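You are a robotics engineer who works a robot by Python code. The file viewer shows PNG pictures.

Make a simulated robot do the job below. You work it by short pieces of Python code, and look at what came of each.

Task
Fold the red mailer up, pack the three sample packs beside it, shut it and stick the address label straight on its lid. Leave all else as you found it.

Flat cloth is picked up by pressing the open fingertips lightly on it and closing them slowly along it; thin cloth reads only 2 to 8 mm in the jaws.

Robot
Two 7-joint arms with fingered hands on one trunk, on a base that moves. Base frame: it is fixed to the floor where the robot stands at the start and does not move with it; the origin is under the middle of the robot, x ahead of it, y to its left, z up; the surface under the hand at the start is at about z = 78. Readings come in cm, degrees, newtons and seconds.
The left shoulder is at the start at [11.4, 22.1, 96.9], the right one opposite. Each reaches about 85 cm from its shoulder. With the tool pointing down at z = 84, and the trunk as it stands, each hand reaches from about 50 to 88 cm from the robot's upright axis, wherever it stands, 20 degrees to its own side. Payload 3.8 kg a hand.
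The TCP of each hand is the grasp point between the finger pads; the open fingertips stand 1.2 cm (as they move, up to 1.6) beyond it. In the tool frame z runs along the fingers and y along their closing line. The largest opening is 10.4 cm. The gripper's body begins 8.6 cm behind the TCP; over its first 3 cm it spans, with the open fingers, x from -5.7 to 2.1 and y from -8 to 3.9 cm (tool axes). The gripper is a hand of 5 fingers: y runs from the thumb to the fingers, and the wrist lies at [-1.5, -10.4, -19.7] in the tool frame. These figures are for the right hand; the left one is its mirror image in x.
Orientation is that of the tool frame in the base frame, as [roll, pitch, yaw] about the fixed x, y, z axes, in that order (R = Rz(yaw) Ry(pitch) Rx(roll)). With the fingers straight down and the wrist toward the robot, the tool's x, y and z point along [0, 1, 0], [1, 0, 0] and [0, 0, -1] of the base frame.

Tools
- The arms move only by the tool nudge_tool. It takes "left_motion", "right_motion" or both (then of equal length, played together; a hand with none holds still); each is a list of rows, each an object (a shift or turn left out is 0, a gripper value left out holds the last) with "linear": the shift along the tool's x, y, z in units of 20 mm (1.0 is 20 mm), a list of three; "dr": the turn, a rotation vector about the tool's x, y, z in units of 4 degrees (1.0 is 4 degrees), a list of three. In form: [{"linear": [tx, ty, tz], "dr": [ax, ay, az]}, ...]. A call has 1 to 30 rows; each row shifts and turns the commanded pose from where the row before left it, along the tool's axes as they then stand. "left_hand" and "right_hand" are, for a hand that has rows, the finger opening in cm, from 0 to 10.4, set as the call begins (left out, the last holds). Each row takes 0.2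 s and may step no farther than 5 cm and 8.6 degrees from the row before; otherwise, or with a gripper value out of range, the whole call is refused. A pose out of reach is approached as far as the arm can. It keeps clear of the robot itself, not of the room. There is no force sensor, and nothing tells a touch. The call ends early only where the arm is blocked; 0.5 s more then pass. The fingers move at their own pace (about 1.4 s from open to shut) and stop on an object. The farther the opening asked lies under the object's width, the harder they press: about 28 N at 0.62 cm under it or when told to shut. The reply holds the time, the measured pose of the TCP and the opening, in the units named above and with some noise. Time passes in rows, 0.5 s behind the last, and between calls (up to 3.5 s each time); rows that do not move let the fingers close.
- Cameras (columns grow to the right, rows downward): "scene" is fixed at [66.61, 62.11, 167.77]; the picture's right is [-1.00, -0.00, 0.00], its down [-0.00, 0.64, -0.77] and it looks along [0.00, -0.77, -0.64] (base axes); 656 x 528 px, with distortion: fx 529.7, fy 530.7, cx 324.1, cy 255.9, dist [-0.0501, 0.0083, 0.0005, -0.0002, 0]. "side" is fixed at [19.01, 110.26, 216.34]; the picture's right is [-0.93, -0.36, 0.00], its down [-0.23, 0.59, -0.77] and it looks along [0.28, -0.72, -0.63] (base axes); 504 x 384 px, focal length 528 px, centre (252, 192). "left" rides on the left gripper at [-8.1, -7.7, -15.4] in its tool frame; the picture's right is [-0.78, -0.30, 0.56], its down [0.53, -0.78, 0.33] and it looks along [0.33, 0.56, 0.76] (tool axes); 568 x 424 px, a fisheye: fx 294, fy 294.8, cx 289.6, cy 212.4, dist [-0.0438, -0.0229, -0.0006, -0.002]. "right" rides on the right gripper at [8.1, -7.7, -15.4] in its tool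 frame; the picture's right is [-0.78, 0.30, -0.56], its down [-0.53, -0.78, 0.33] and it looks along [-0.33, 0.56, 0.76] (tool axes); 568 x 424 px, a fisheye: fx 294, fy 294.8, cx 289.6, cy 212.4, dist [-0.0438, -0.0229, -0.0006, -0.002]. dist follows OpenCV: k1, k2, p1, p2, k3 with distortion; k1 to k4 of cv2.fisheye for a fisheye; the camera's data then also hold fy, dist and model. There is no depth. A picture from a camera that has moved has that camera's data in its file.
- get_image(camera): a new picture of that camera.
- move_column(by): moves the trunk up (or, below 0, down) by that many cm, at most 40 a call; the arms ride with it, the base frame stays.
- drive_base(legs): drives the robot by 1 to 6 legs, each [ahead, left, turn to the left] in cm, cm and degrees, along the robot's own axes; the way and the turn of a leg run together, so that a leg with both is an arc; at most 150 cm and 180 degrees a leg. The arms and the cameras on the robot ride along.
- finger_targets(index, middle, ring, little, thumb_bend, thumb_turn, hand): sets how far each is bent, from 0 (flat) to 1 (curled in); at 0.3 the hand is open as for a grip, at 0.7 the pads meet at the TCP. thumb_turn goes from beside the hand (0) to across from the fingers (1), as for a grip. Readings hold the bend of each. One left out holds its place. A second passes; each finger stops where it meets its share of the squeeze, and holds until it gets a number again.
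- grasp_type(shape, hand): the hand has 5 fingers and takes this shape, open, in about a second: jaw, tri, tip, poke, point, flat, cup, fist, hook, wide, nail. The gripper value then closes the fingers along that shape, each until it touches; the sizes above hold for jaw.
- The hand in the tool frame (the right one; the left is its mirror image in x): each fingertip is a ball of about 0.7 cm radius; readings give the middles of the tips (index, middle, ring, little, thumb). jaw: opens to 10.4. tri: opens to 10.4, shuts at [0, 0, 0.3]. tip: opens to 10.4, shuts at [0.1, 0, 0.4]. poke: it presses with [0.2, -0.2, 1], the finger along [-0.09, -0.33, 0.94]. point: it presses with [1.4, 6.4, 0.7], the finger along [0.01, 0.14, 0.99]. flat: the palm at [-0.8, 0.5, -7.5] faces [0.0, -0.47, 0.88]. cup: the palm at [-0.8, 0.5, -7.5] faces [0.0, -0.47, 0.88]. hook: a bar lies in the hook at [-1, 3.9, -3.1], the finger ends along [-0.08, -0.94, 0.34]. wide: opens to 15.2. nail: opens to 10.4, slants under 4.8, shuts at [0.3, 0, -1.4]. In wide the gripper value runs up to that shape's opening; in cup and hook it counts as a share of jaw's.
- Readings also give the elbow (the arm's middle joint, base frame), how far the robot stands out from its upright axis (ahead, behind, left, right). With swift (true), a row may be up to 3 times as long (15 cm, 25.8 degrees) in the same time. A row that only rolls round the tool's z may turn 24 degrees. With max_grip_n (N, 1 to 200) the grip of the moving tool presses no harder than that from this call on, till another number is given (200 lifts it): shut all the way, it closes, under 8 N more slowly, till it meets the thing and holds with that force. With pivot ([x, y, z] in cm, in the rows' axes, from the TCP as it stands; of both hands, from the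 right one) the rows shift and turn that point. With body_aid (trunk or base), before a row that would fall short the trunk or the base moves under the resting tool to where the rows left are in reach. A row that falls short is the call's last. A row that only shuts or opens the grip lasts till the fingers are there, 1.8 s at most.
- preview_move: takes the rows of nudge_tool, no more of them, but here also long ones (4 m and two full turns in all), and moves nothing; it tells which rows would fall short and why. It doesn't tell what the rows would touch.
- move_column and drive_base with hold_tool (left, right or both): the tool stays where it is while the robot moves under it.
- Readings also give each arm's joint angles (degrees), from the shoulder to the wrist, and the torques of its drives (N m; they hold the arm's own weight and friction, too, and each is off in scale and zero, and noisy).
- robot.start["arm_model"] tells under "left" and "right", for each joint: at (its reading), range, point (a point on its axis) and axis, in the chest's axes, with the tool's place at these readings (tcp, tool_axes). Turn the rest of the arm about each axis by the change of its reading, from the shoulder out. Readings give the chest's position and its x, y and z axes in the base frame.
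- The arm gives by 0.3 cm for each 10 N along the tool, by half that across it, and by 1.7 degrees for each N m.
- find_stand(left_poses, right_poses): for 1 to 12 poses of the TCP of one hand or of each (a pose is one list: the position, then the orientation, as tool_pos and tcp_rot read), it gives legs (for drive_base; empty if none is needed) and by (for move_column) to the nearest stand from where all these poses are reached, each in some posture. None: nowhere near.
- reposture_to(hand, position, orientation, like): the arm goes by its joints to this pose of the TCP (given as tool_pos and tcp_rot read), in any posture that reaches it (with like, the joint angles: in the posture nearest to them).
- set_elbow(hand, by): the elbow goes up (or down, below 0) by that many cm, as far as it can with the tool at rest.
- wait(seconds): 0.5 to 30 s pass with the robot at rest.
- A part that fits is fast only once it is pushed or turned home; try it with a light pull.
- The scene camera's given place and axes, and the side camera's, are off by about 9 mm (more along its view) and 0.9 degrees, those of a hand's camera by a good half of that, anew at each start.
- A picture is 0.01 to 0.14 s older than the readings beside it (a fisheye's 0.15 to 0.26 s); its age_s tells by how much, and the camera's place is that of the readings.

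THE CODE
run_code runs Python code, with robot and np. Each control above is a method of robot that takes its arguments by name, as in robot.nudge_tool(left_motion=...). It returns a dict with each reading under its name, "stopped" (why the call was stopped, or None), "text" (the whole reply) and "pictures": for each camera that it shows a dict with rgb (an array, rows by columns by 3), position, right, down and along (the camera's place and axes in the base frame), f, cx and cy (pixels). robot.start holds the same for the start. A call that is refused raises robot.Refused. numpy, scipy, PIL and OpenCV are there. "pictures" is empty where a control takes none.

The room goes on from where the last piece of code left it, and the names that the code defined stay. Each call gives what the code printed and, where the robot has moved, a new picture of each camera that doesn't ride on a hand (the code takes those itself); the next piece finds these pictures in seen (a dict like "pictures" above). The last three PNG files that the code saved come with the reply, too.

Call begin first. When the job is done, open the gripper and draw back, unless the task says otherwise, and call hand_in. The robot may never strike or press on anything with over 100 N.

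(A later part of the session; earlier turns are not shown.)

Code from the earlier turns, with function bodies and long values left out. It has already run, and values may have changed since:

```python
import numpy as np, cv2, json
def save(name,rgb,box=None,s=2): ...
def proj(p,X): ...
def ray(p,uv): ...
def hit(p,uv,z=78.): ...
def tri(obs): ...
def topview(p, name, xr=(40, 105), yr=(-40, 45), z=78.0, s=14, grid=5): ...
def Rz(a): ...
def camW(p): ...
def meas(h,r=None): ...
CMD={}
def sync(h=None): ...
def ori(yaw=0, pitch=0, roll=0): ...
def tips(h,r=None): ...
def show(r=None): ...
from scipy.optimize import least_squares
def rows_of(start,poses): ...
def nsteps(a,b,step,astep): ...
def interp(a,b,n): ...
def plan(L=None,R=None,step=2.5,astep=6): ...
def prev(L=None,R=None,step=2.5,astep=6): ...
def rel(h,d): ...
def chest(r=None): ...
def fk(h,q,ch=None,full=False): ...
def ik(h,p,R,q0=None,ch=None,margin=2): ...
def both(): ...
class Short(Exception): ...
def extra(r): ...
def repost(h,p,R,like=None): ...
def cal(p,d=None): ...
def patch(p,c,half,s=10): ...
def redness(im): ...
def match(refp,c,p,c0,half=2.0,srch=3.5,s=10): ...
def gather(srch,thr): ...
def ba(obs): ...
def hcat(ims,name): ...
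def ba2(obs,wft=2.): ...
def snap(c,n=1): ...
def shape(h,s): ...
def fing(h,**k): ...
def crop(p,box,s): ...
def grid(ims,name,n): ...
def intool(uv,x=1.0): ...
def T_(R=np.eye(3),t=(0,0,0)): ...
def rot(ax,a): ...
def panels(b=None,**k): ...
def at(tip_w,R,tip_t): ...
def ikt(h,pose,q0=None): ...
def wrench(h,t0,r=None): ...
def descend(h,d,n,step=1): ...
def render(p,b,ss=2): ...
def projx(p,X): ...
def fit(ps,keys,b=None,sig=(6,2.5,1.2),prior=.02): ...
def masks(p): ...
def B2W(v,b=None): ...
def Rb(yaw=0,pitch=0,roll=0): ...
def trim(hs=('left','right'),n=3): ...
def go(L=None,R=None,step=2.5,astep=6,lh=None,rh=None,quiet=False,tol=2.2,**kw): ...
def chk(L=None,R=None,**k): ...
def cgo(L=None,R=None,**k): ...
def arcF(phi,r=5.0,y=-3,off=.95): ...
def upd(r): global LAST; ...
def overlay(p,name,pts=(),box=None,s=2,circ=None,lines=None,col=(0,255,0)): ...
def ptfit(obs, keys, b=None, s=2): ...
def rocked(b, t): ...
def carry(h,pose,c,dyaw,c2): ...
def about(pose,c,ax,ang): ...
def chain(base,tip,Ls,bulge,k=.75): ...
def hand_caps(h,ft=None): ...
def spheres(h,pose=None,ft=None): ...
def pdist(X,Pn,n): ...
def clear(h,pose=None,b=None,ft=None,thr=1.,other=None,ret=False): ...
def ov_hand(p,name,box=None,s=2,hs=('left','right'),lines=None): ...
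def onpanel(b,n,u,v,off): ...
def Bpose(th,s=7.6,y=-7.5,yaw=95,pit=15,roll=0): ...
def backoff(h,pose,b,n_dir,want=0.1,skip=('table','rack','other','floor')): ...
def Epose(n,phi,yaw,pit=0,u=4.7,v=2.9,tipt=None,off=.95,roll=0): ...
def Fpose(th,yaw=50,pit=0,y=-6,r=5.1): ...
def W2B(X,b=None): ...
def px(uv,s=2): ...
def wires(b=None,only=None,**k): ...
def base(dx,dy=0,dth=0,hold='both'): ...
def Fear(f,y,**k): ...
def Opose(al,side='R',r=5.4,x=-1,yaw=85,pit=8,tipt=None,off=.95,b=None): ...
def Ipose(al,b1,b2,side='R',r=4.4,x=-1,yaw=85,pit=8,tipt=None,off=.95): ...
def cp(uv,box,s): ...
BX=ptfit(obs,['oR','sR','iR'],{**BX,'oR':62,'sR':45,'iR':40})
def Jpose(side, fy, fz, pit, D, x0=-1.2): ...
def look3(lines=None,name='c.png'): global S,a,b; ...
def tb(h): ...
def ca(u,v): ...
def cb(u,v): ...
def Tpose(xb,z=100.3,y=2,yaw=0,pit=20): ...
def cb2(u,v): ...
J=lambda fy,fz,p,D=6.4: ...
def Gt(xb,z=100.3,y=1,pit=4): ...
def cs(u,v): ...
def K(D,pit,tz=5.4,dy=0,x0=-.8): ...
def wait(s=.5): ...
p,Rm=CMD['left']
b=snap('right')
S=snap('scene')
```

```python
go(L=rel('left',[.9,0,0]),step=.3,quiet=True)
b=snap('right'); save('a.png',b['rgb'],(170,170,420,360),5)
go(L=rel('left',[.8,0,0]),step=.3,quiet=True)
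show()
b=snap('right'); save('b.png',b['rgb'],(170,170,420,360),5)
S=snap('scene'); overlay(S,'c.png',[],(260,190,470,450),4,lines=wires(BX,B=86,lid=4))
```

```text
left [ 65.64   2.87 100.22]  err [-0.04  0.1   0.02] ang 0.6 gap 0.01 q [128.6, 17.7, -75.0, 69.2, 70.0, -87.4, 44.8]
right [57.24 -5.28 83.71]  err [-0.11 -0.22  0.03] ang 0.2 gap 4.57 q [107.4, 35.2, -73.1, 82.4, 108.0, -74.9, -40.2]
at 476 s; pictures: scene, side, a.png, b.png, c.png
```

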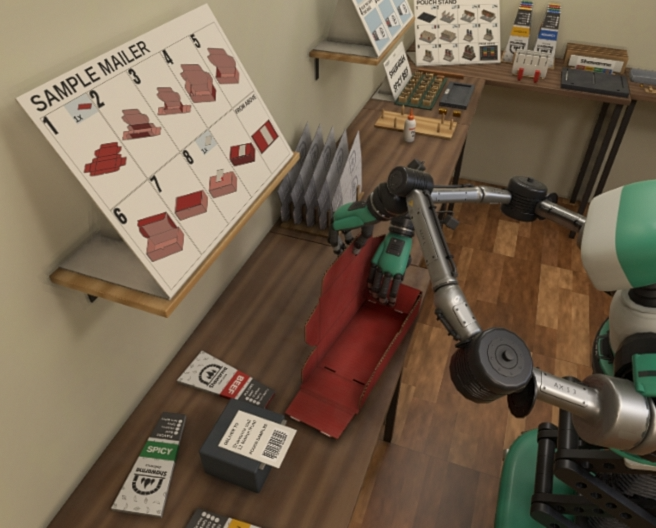

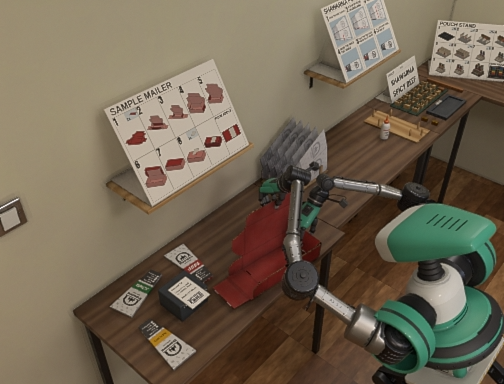

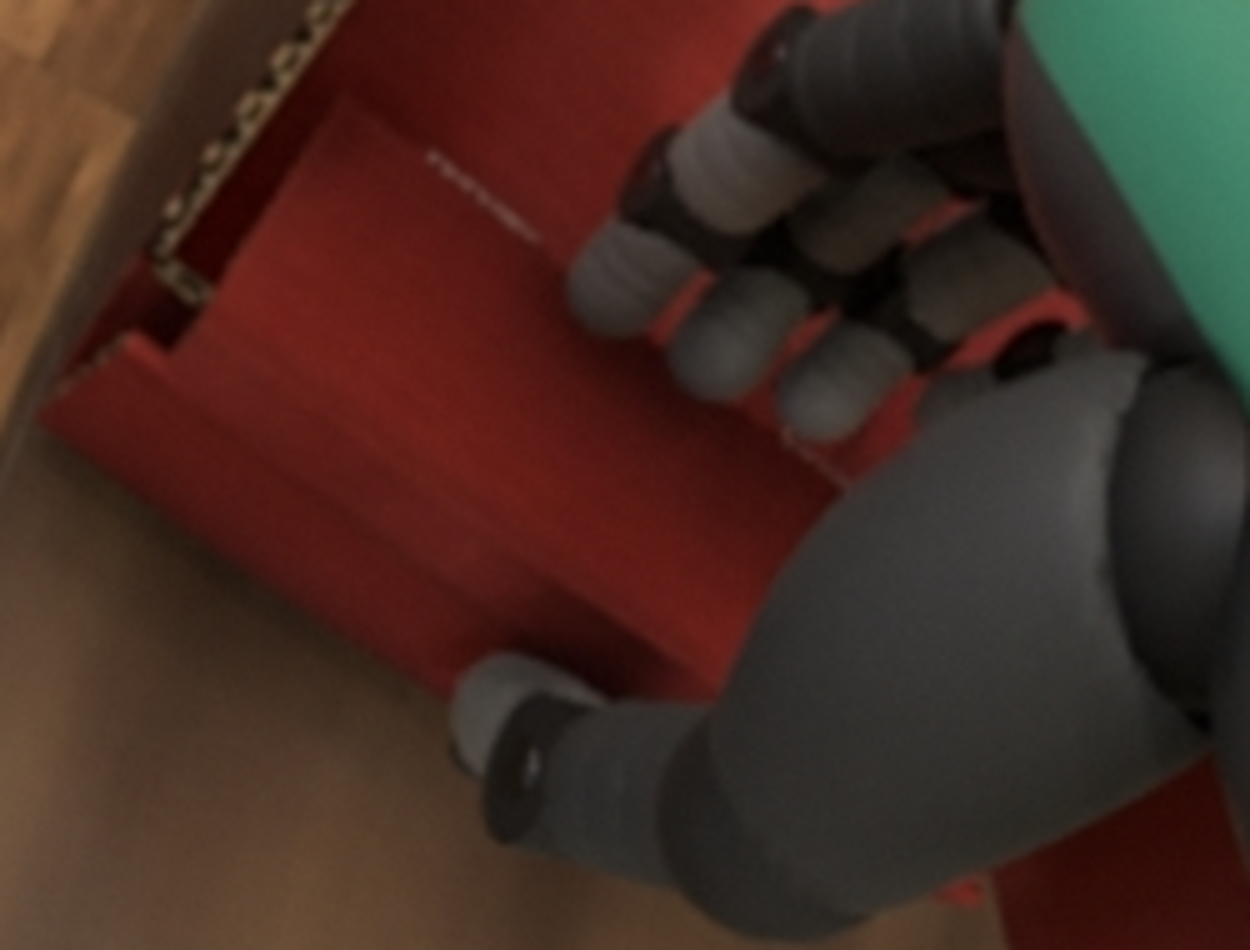

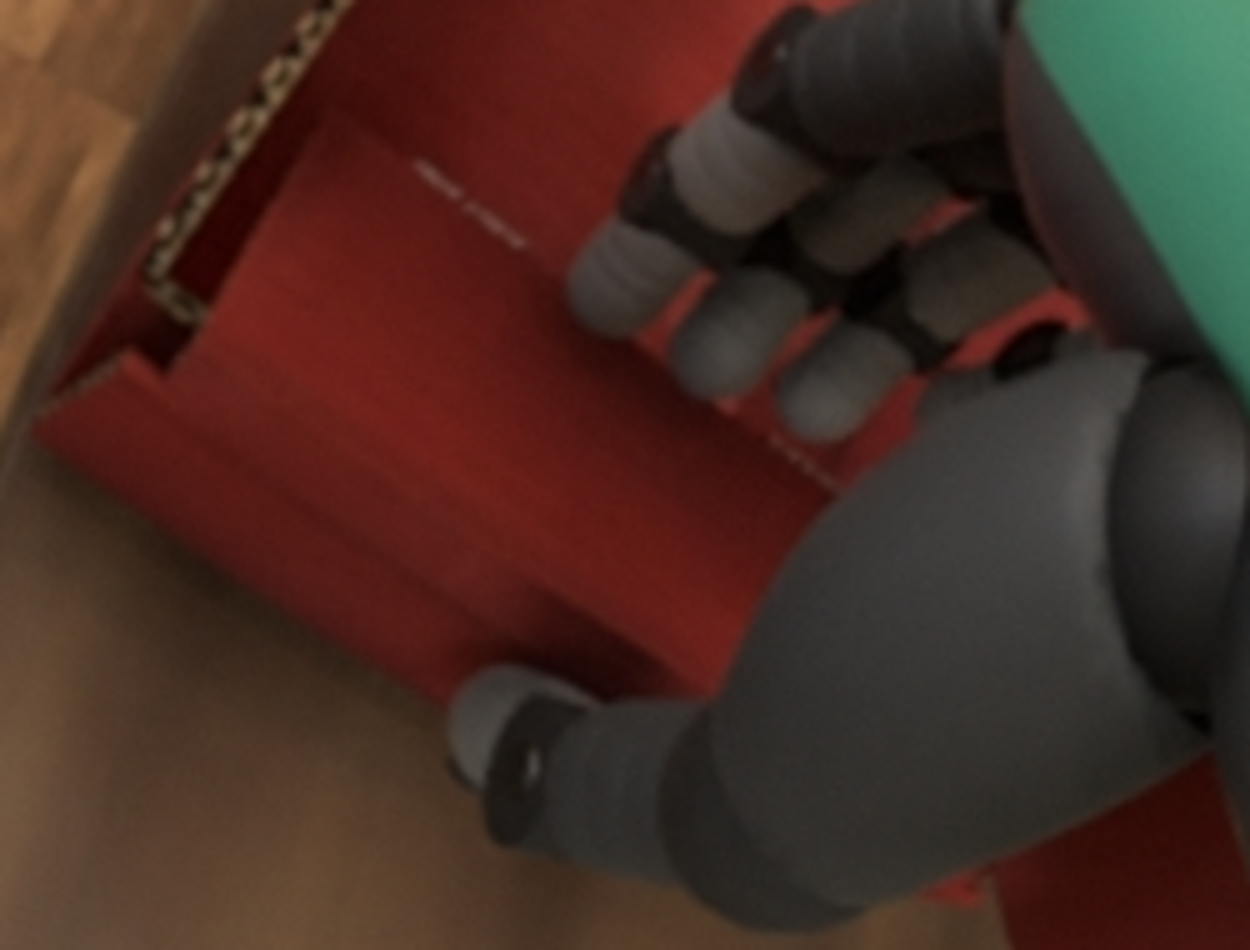

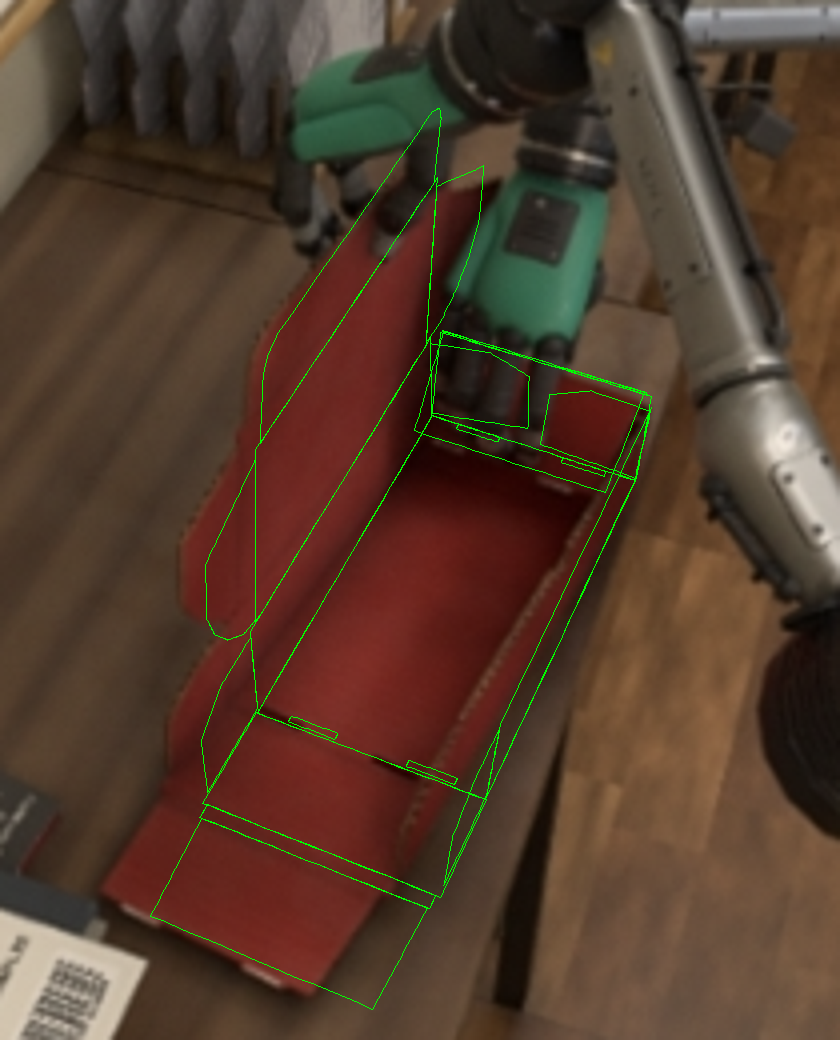

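```python
a=snap('left')
overlay(b,'b.png'); overlay(a,'a.png')
save('c.png',b['rgb'],(330,290,470,424),7)
```

```text
at 476 s; pictures: b.png, a.png, c.png
```

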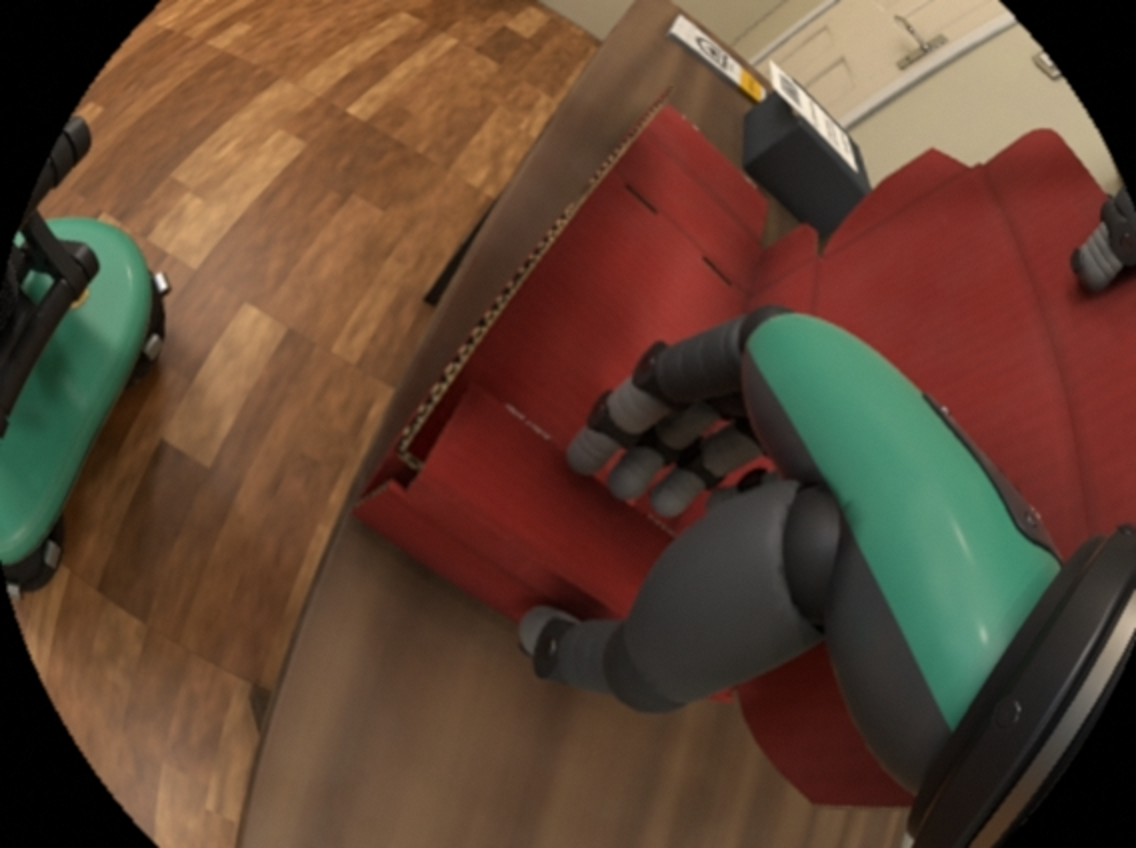

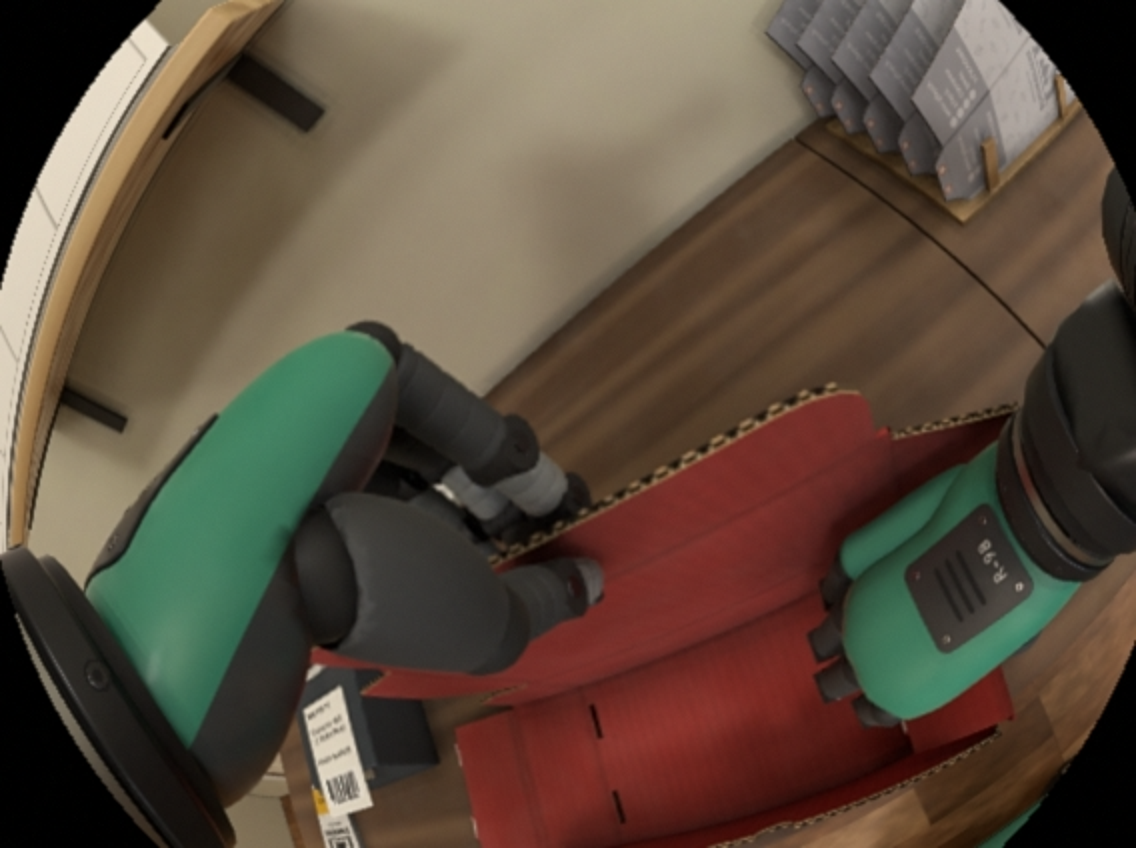

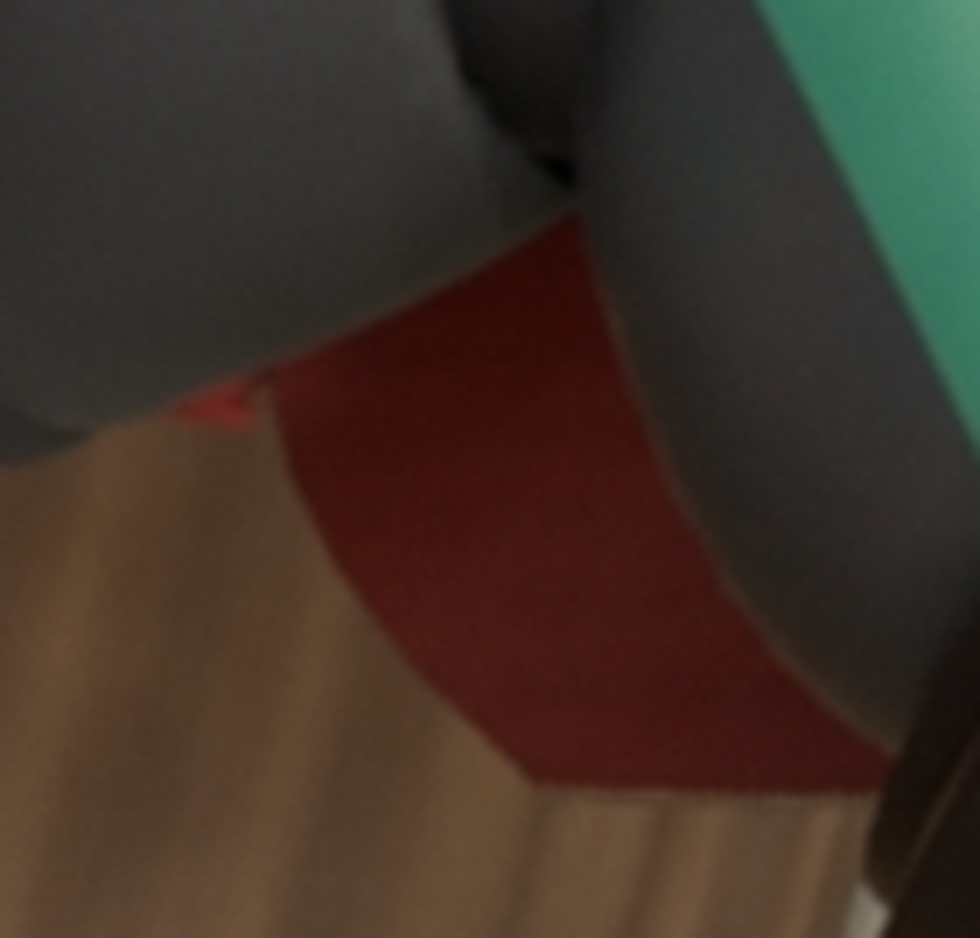

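```python
obs=[(b,(355,513),'floor',('v',0)),(b,(392,480),'oR',('v',1)),(b,(402,450),'F',('v',2)),(b,(472,385),'iR',('v',1)),(b,(815,805),'wR',('v',5)),(b,(985,168),'lid',('v',2)),(b,(932,150),'wL',('v',5)),(b,(750,292),'floor',('v',2)),(b,(818,258),'B',('v',2)),(b,(570,210),'F',1),(b,(732,700),'oR',('v',2)),
(a,(890,435),'wR',('v',6)),(a,(585,690),'floor',('v',2)),(a,(457,730),'iL',('v',1)),(a,(1012,717),'oR',('v',1)),
(S,cs(103,892),'iL',('v',1)),(S,cs(310,995),'iL',('v',2))]
b1=ptfit(obs,['oR','iR','x','y','z','roll','yaw','F','B','lid','wR'],{**BX,'yaw':-8})
overlay(b,'b.png',lines=wires(b1)); overlay(a,'a.png',lines=wires(b1)); overlay(S,'c.png',[],(260,190,470,450),4,lines=wires(b1))
Pn=panels(b1)
for n in ['wR','sR','eBR']: print(n,np.array([W2B(p,b1) for p in Pn[n]]).round(2).tolist())
```

```text
{'oR': 86.8, 'iR': 81.7, 'x': 59.85, 'y': 6.52, 'z': 77.73, 'roll': 5.59, 'yaw': -7.68, 'F': 85.83, 'B': 77.38, 'lid': 21.96, 'wR': 33.49} [  2.6  -1.1  -0.3   6.   -7.7  11.1  -0.3  -0.3  12.   -5.6  -4.8   0.    1.6   0.7   0.3   2.3   7.7   8.    0.2 -12.5  -8.    8.9   7.   -5.9  -0.6  -8.2
   1.9  -6.4   1.8  -2.   -0.    0.4   0.6]
wR [[7.85, -12.37, 82.94], [6.97, -13.64, 83.08], [5.75, -15.26, 84.25], [4.68, -16.59, 85.88], [3.92, -17.44, 87.7], [3.29, -17.82, 91.53], [5.96, -13.49, 94.43], [7.85, -12.37, 82.94]]
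sR [[-6.3, -13.52, 82.83], [-6.3, -13.02, 83.51], [6.3, -13.02, 83.51], [6.3, -13.52, 82.83], [-6.3, -13.52, 82.83]]
eBR [[6.57, -12.47, 76.8], [0.77, -13.43, 78.01], [1.69, -13.83, 82.09], [4.31, -13.58, 82.97], [7.79, -13.0, 82.24], [6.57, -12.47, 76.8]]
at 476 s; pictures: b.png, a.png, c.png
```

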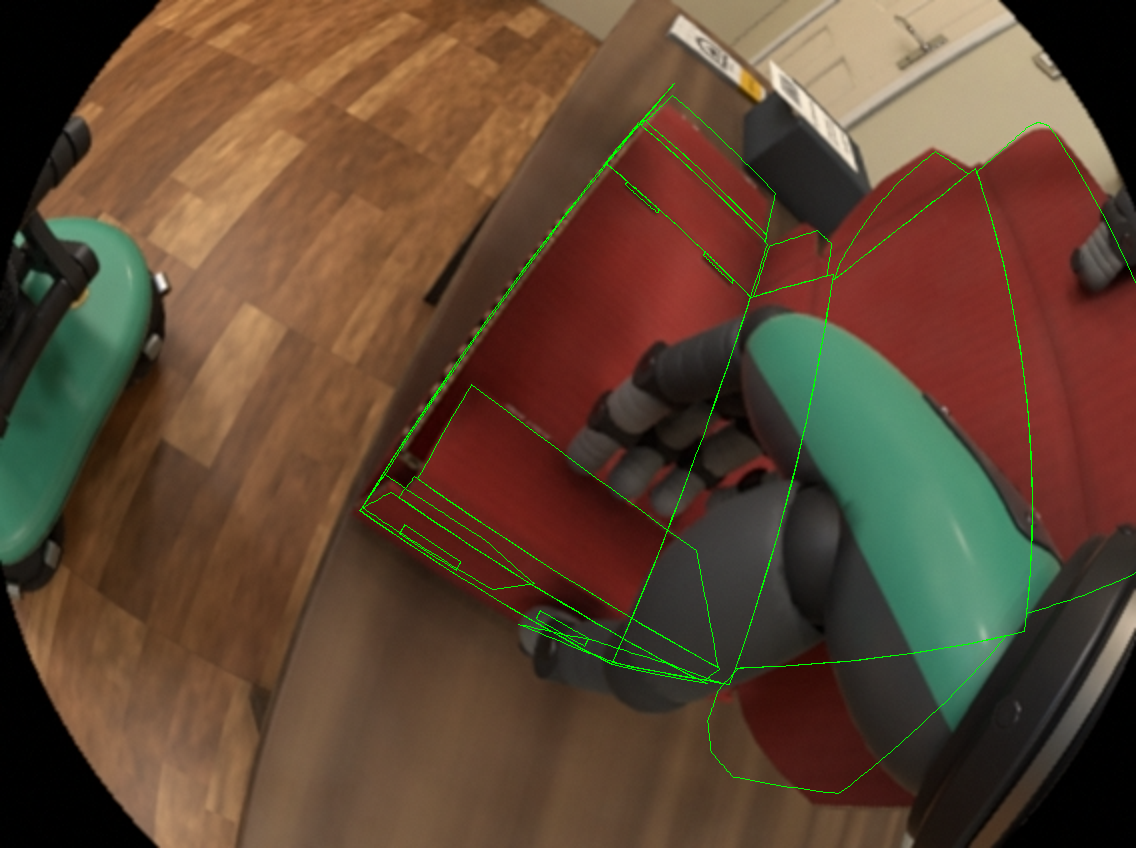

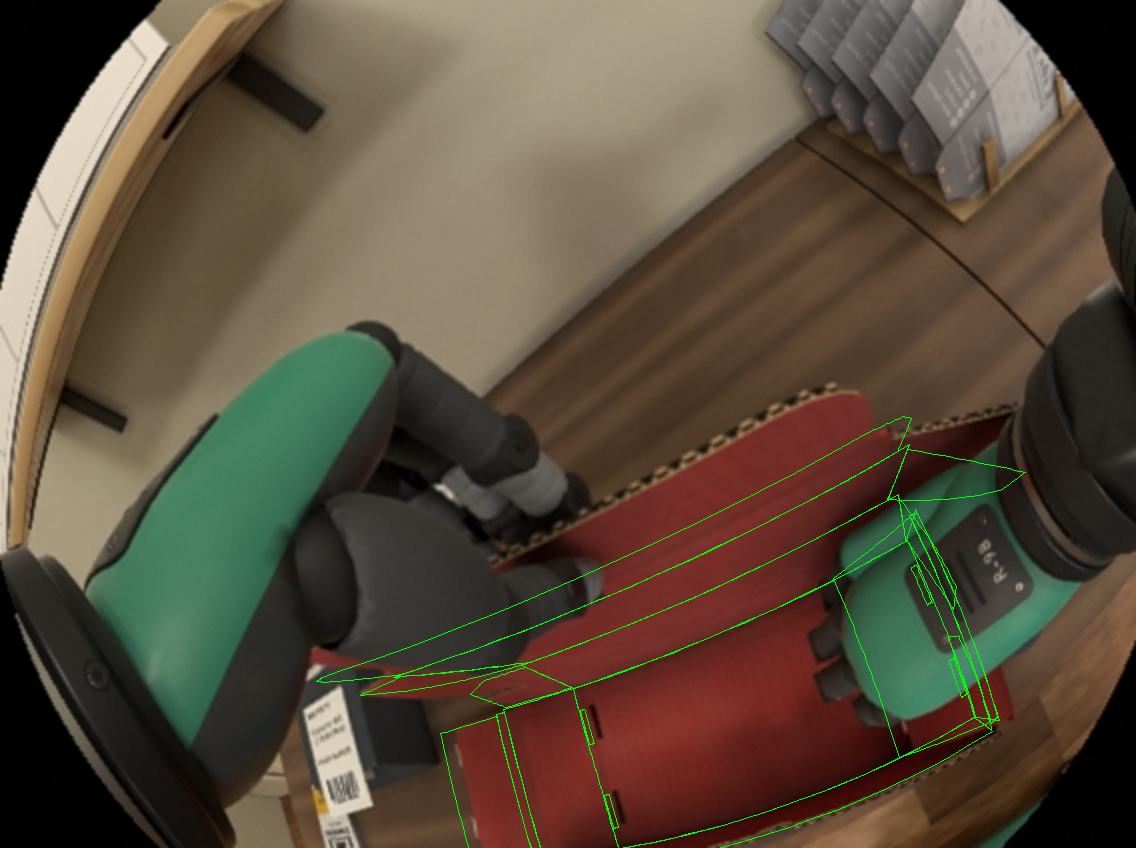

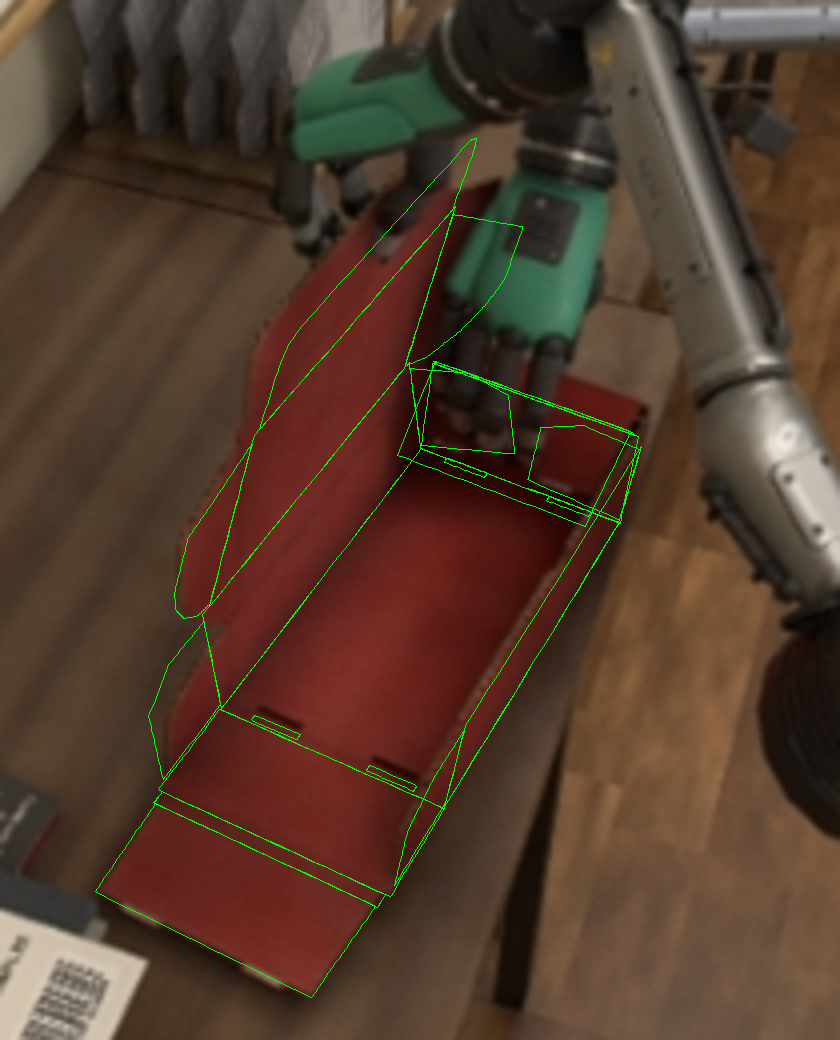

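```python
obs[4]=(b,(815,805),'wR',('v',4))
b1=ptfit(obs,['oR','iR','x','y','yaw','F','B','lid','wR'],{**BX,'yaw':-8})
b2=ptfit(obs,['oR','iR','x','y','yaw','F','B','lid','wR','roll','z','pitch'],b1)
overlay(b,'b.png',lines=wires(b1)); overlay(a,'a.png',lines=wires(b1)); overlay(S,'c.png',[],(260,190,470,450),4,lines=wires(b1))
Pn=panels(b1)
for n in ['wR','sR','eBR']: print(n,np.array([W2B(p,b1) for p in Pn[n]]).round(2).tolist())
print(clear('right',None,b1))
```

```text
{'oR': 83.58, 'iR': 84.94, 'x': 59.68, 'y': 5.77, 'yaw': -8.68, 'F': 86.91, 'B': 92.41, 'lid': -2.81, 'wR': 17.66} [-0.5  0.1 -0.3  2.1 -2.7  2.3 -0.8 -0.7  2.6 -2.3 -6.2  2.1 -3.5  3.4 -4.3  9.4 -3.6  2.9  1.3 -0.7 -1.2 -3.9  2.6  1.6 -3.2  3.3 -1.  -0.5  3.7 -1.1  2.5
 -0.3  3.6]
{'oR': 83.46, 'iR': 87.7, 'x': 59.51, 'y': 5.89, 'yaw': -8.32, 'F': 86.42, 'B': 92.74, 'lid': -1.74, 'wR': 19.53, 'roll': 1.5, 'z': 78.73, 'pitch': 1.37} [-0.1 -2.8  1.5  2.4 -1.6  1.1 -1.1 -0.9  0.4 -0.3 -1.5 -0.6  1.1 -0.1 -1.2  4.9  0.4 -0.7  0.9  0.5 -0.6  0.1 -0.5 -1.7 -1.2 -1.6  1.   0.8  3.2 -0.3  0.4
  1.3  0.5]
wR [[6.23, -11.8, 84.67], [5.78, -13.23, 85.08], [5.25, -14.94, 86.58], [4.84, -16.28, 88.48], [4.61, -17.04, 90.49], [4.63, -17.04, 94.39], [6.32, -11.8, 96.37], [6.23, -11.8, 84.67]]
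sR [[-6.3, -13.32, 84.49], [-6.3, -12.79, 85.15], [6.3, -12.79, 85.15], [6.3, -13.32, 84.49], [-6.3, -13.32, 84.49]]
eBR [[6.49, -12.5, 78.43], [0.55, -13.34, 78.18], [0.37, -13.34, 82.38], [2.69, -13.0, 83.87], [6.25, -12.5, 84.02], [6.49, -12.5, 78.43]]
{'lid': (0.5, 'palm'), 'wR': (0.1, 'palm'), 'eBR': (0.7, 'th3'), 'eFR': (0.9, 'th3'), 'oR': (0.1, 'th3'), 'sR': (0.4, 'th3'), 'iR': (-0.0, 'idx3')}
at 476 s; pictures: b.png, a.png, c.png
```

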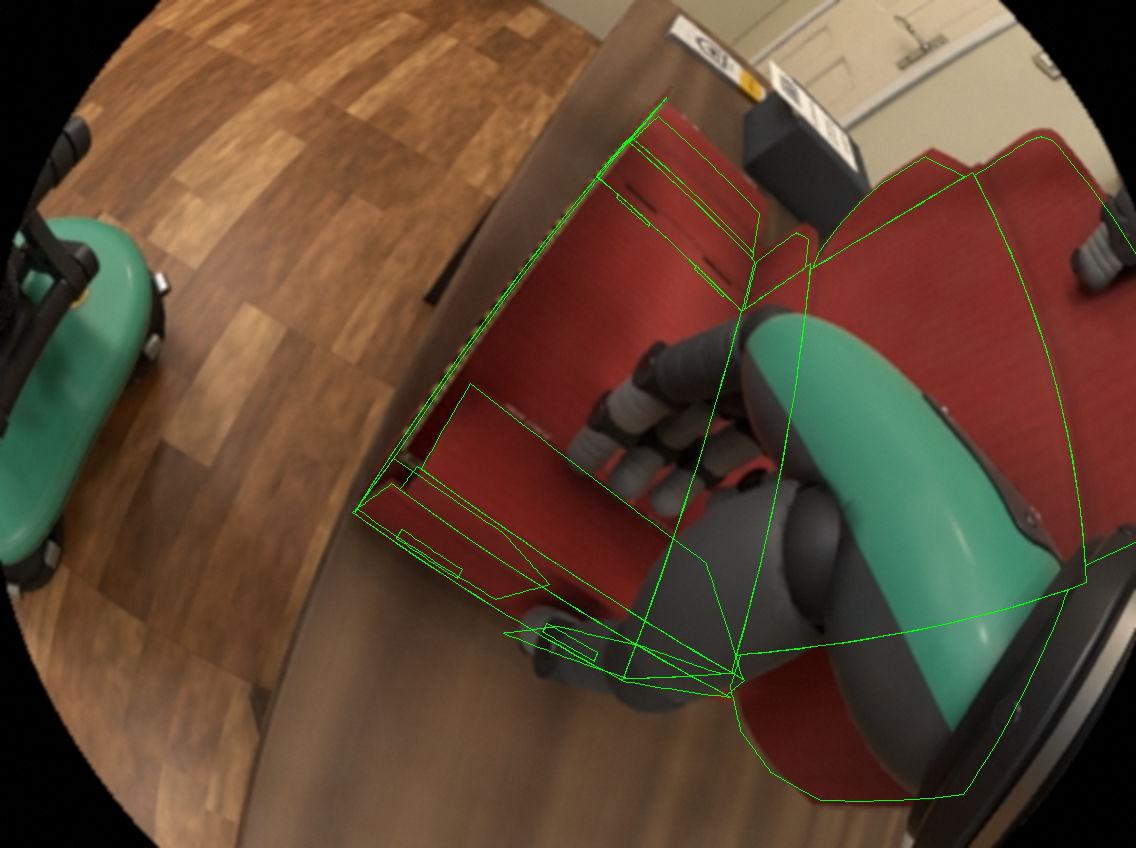

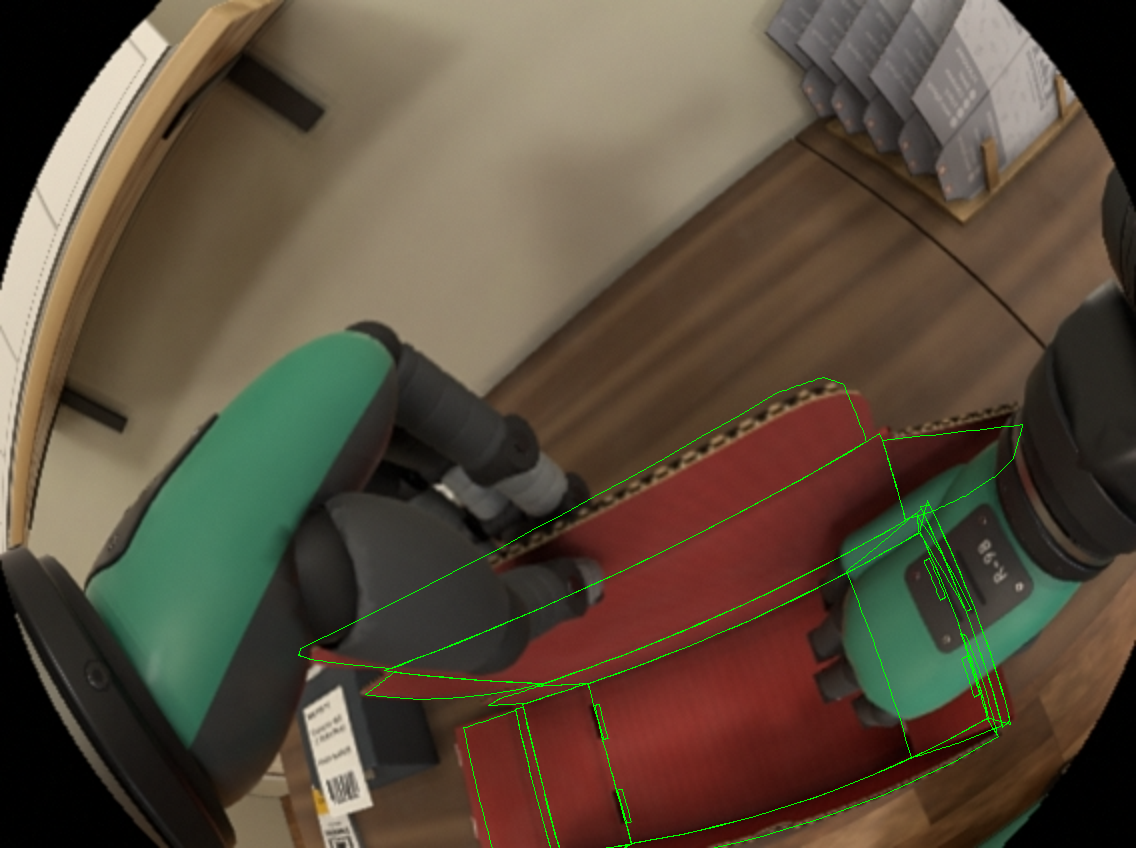

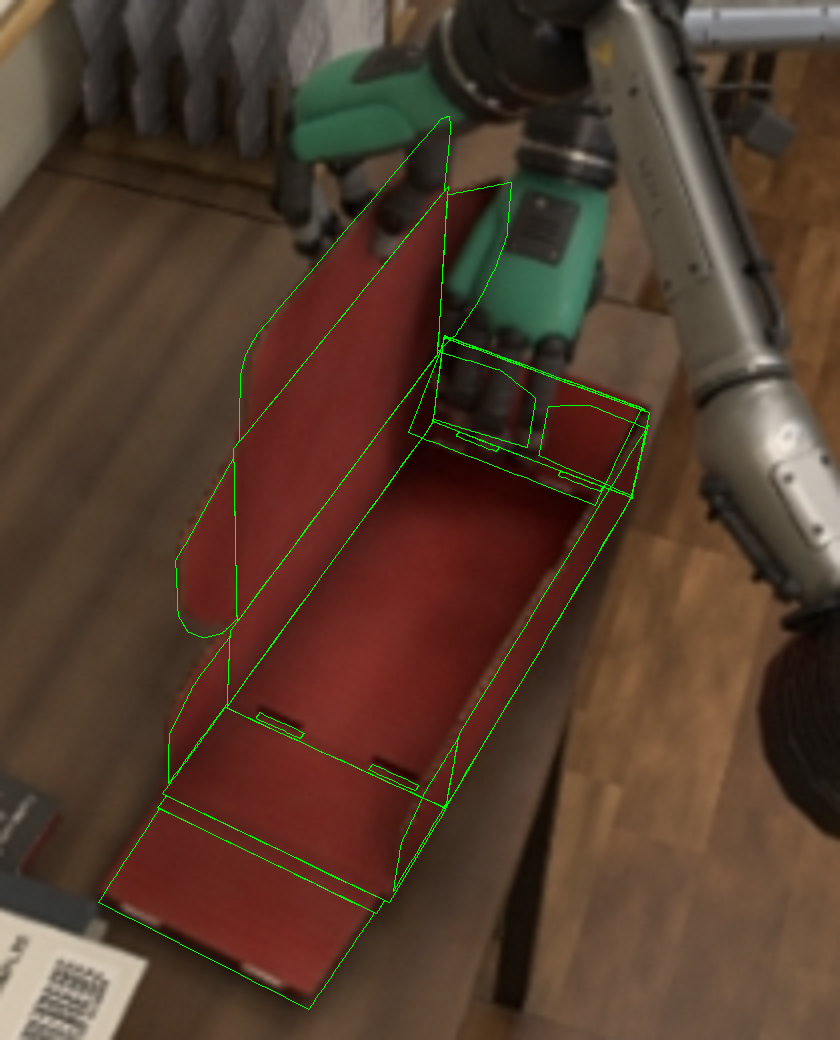

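```python
BX.update(b1)
go(L=rel('left',[0,0,-.5]),step=.25,quiet=True)
p,Rm=CMD['right']
go(R=(p+Rb(0,0)@[0,0,0]+rot('z',BX['yaw'])@[-.8,-.6,0],Rm),rh=7,step=.4,quiet=True); wait()
go(R=rel('right',[0,-2,7]),step=1.2,quiet=True)
go(L=CMD['left'],lh=7,quiet=True,max_grip_n=200); wait(1)
go(L=rel('left',[0,0,4.5]),step=1,quiet=True)
go(L=rel('left',[-8,2,0]),R=rel('right',[-3,-4,4]),step=1.5,quiet=True)
show(); look3(wires(BX))
```

```text
left [ 57.82   4.77 104.28]  err [ 0.14 -0.    0.08] ang 0.1 gap 7.09 q [132.4, 26.7, -71.4, 86.9, 74.7, -96.3, 53.1]
right [ 53.44 -11.55  94.57]  err [-0.03 -0.01 -0.11] ang 0.3 gap 6.94 q [116.1, 44.2, -67.0, 87.3, 115.8, -86.9, -36.7]
at 486 s; pictures: scene, side, a.png, b.png, c.png
```

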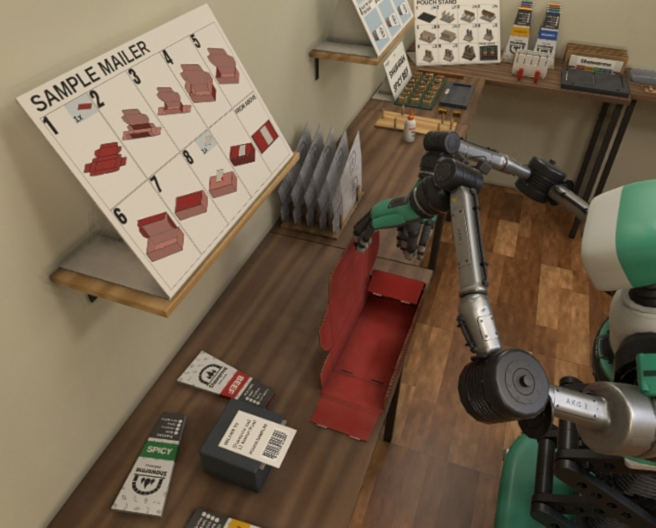

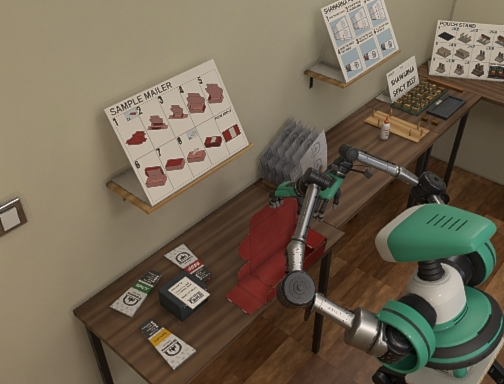

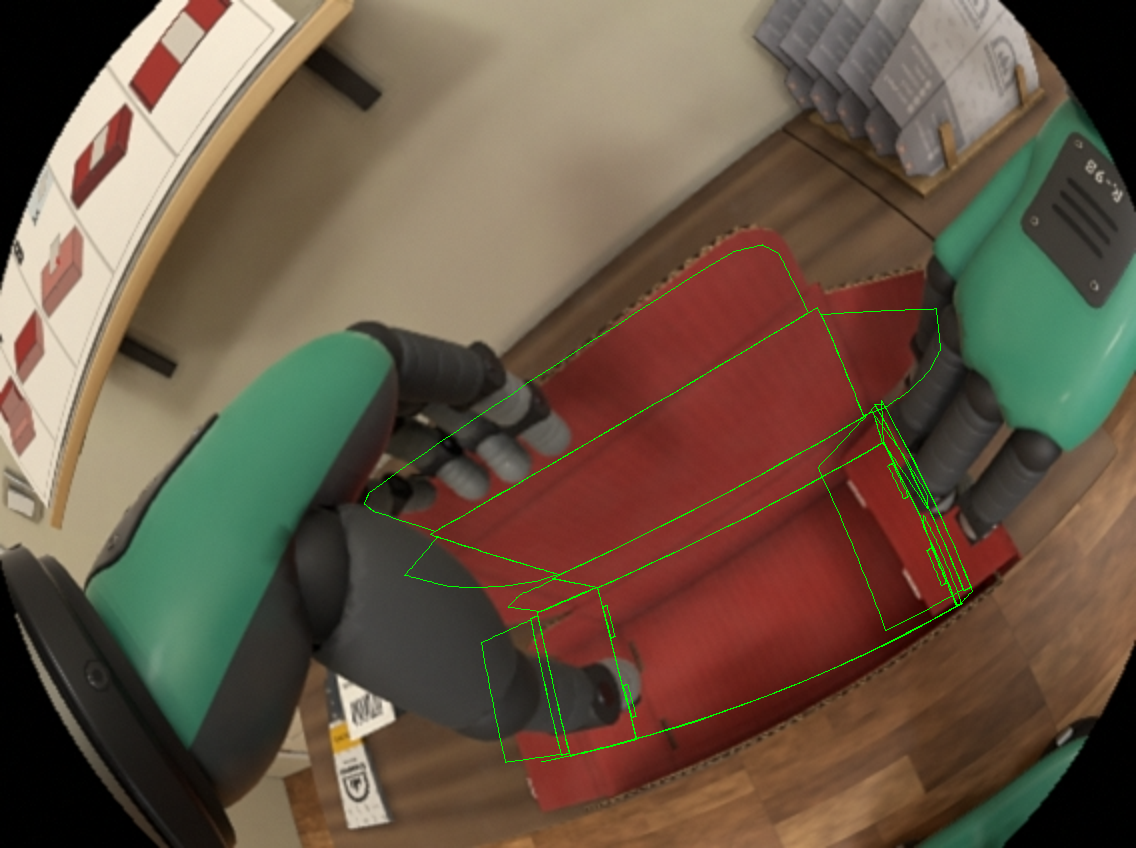

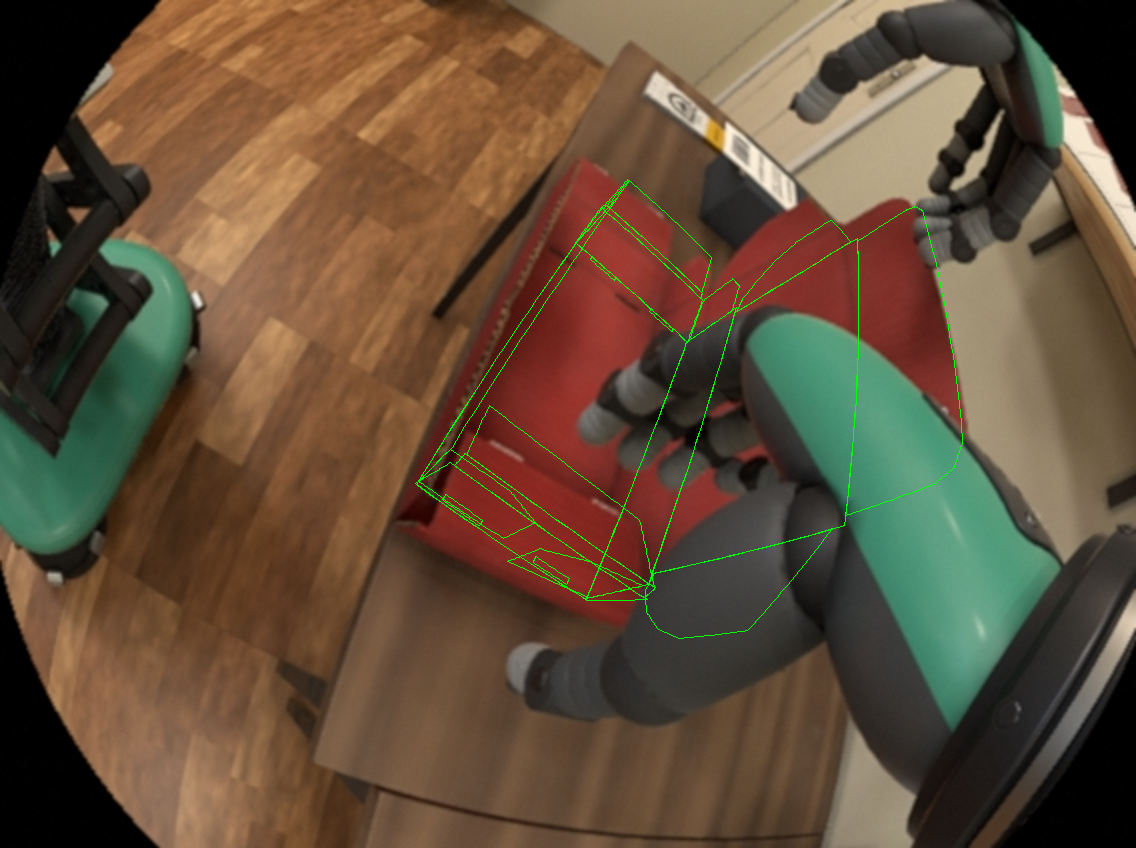

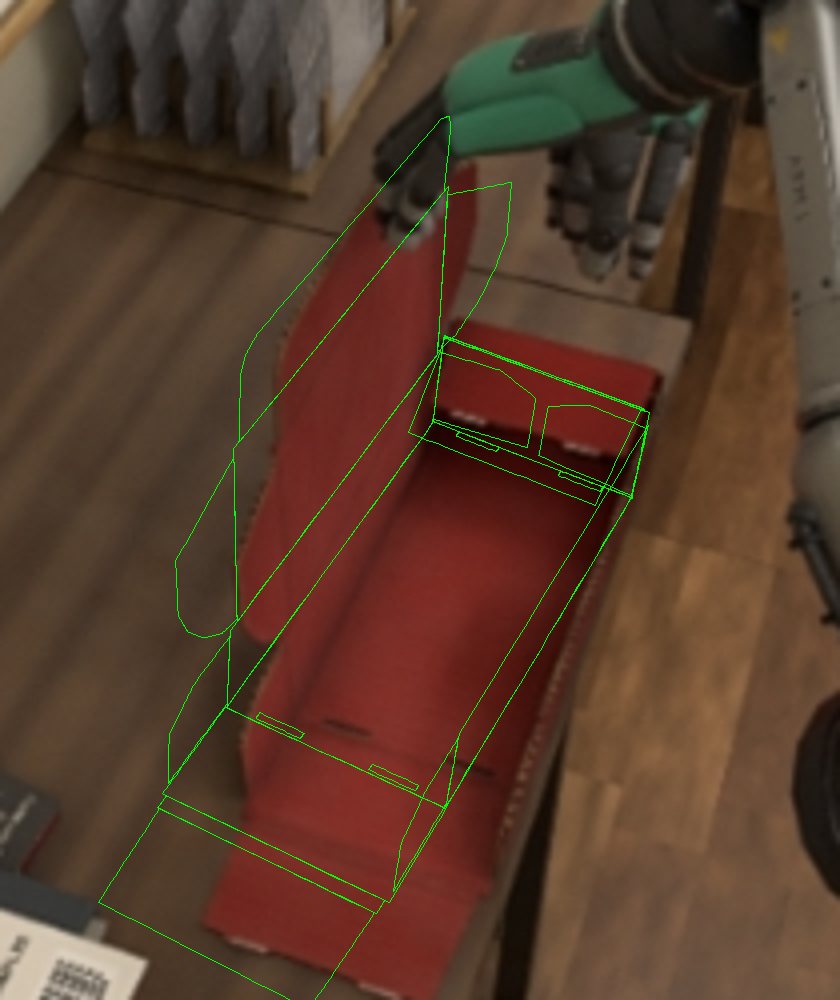

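```python
def ptfit(obs,keys,b=None,s=2):
    b=dict(b or BX)
    def f(x):
        Pn=panels({**b,**dict(zip(keys,x))}); res=[]
        for p,uv,n,e in obs:
            uv=np.array(uv)/s-.5
            if isinstance(e,tuple):
                X=Pn[n][e[1]] if e[0]=='v' else (Pn['M'+n]@[e[1],e[2],e[3] if len(e)>3 else 0,1])[:3]
                res+=list(proj(p,X)-uv)
            else:
                A,Bv=Pn[n][e],Pn[n][e+1]; w=ray(p,uv); nn=np.cross(A-p['position'],Bv-p['position']); res.append(p['f']*w@nn/np.linalg.norm(nn))
        return np.r_[res,(x-np.array([b[k] for k in keys]))*.01]
    r=least_squares(f,[b[k] for k in keys]); b.update(dict(zip(keys,[round(float(v),2) for v in r.x]))); print({k:b[k] for k in keys},np.round(r.fun[:-len(keys)],1)); return b
SLF=('p',-3.38,12.27,.1); SLR=('p',3.38,12.27,.1)
obs=[(S,cs(203,922),'iL',('v',1)),(S,cs(490,893),'oL',('v',2)),(S,cs(347,728),'floor',SLR),(S,cs(472,768),'floor',SLF),(S,cs(475,162),'wR',('v',5)),(S,cs(272,645),'B',('v',2)),
(b,(468,432),'iR',('v',1)),(b,(398,523),'oR',('v',1)),(b,(808,200),'wL',('v',5)),(b,(582,160),'iL',('v',2)),(b,(672,222),'iL',('v',1)),(b,(628,303),'floor',SLR),(b,(562,255),'floor',SLF),
(a,(822,290),'wR',('v',6)),(a,(1018,553),'oR',('v',1)),(a,(985,580),'F',('v',2)),(a,(672,733),'floor',SLF),(a,(700,790),'F',1),(a,(720,555),'floor',1),(a,(690,522),'B',1),(a,(640,312),'tuck',3)]
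b1=ptfit(obs,['oR','iR','x','y','yaw','F','B','lid','wR','tuck'],{**BX,'yaw':0,'x':58,'oR':68,'sR':40})
overlay(b,'b.png',lines=wires(b1)); overlay(a,'a.png',lines=wires(b1)); overlay(S,'c.png',[],(260,190,470,450),4,lines=wires(b1))
```

```text
{'oR': 71.51, 'iR': 83.53, 'x': 57.56, 'y': 4.36, 'yaw': -1.01, 'F': 82.61, 'B': 78.23, 'lid': 11.52, 'wR': 8.89, 'tuck': 3.87} [ 0.5  2.5  0.8  1.3  1.1  1.6  0.4  1.4 -0.1  0.2  0.1 -1.9 -1.5 -1.3  7.3  3.4  0.2  0.3 -1.  -1.6  0.2  2.7 -0.6  0.  -0.2  0.7 -1.   1.1  2.8  1.6  8.8
  4.9 -2.6  0.8  8.7  3.4  0.4 -0. ]
at 486 s; pictures: b.png, a.png, c.png
```

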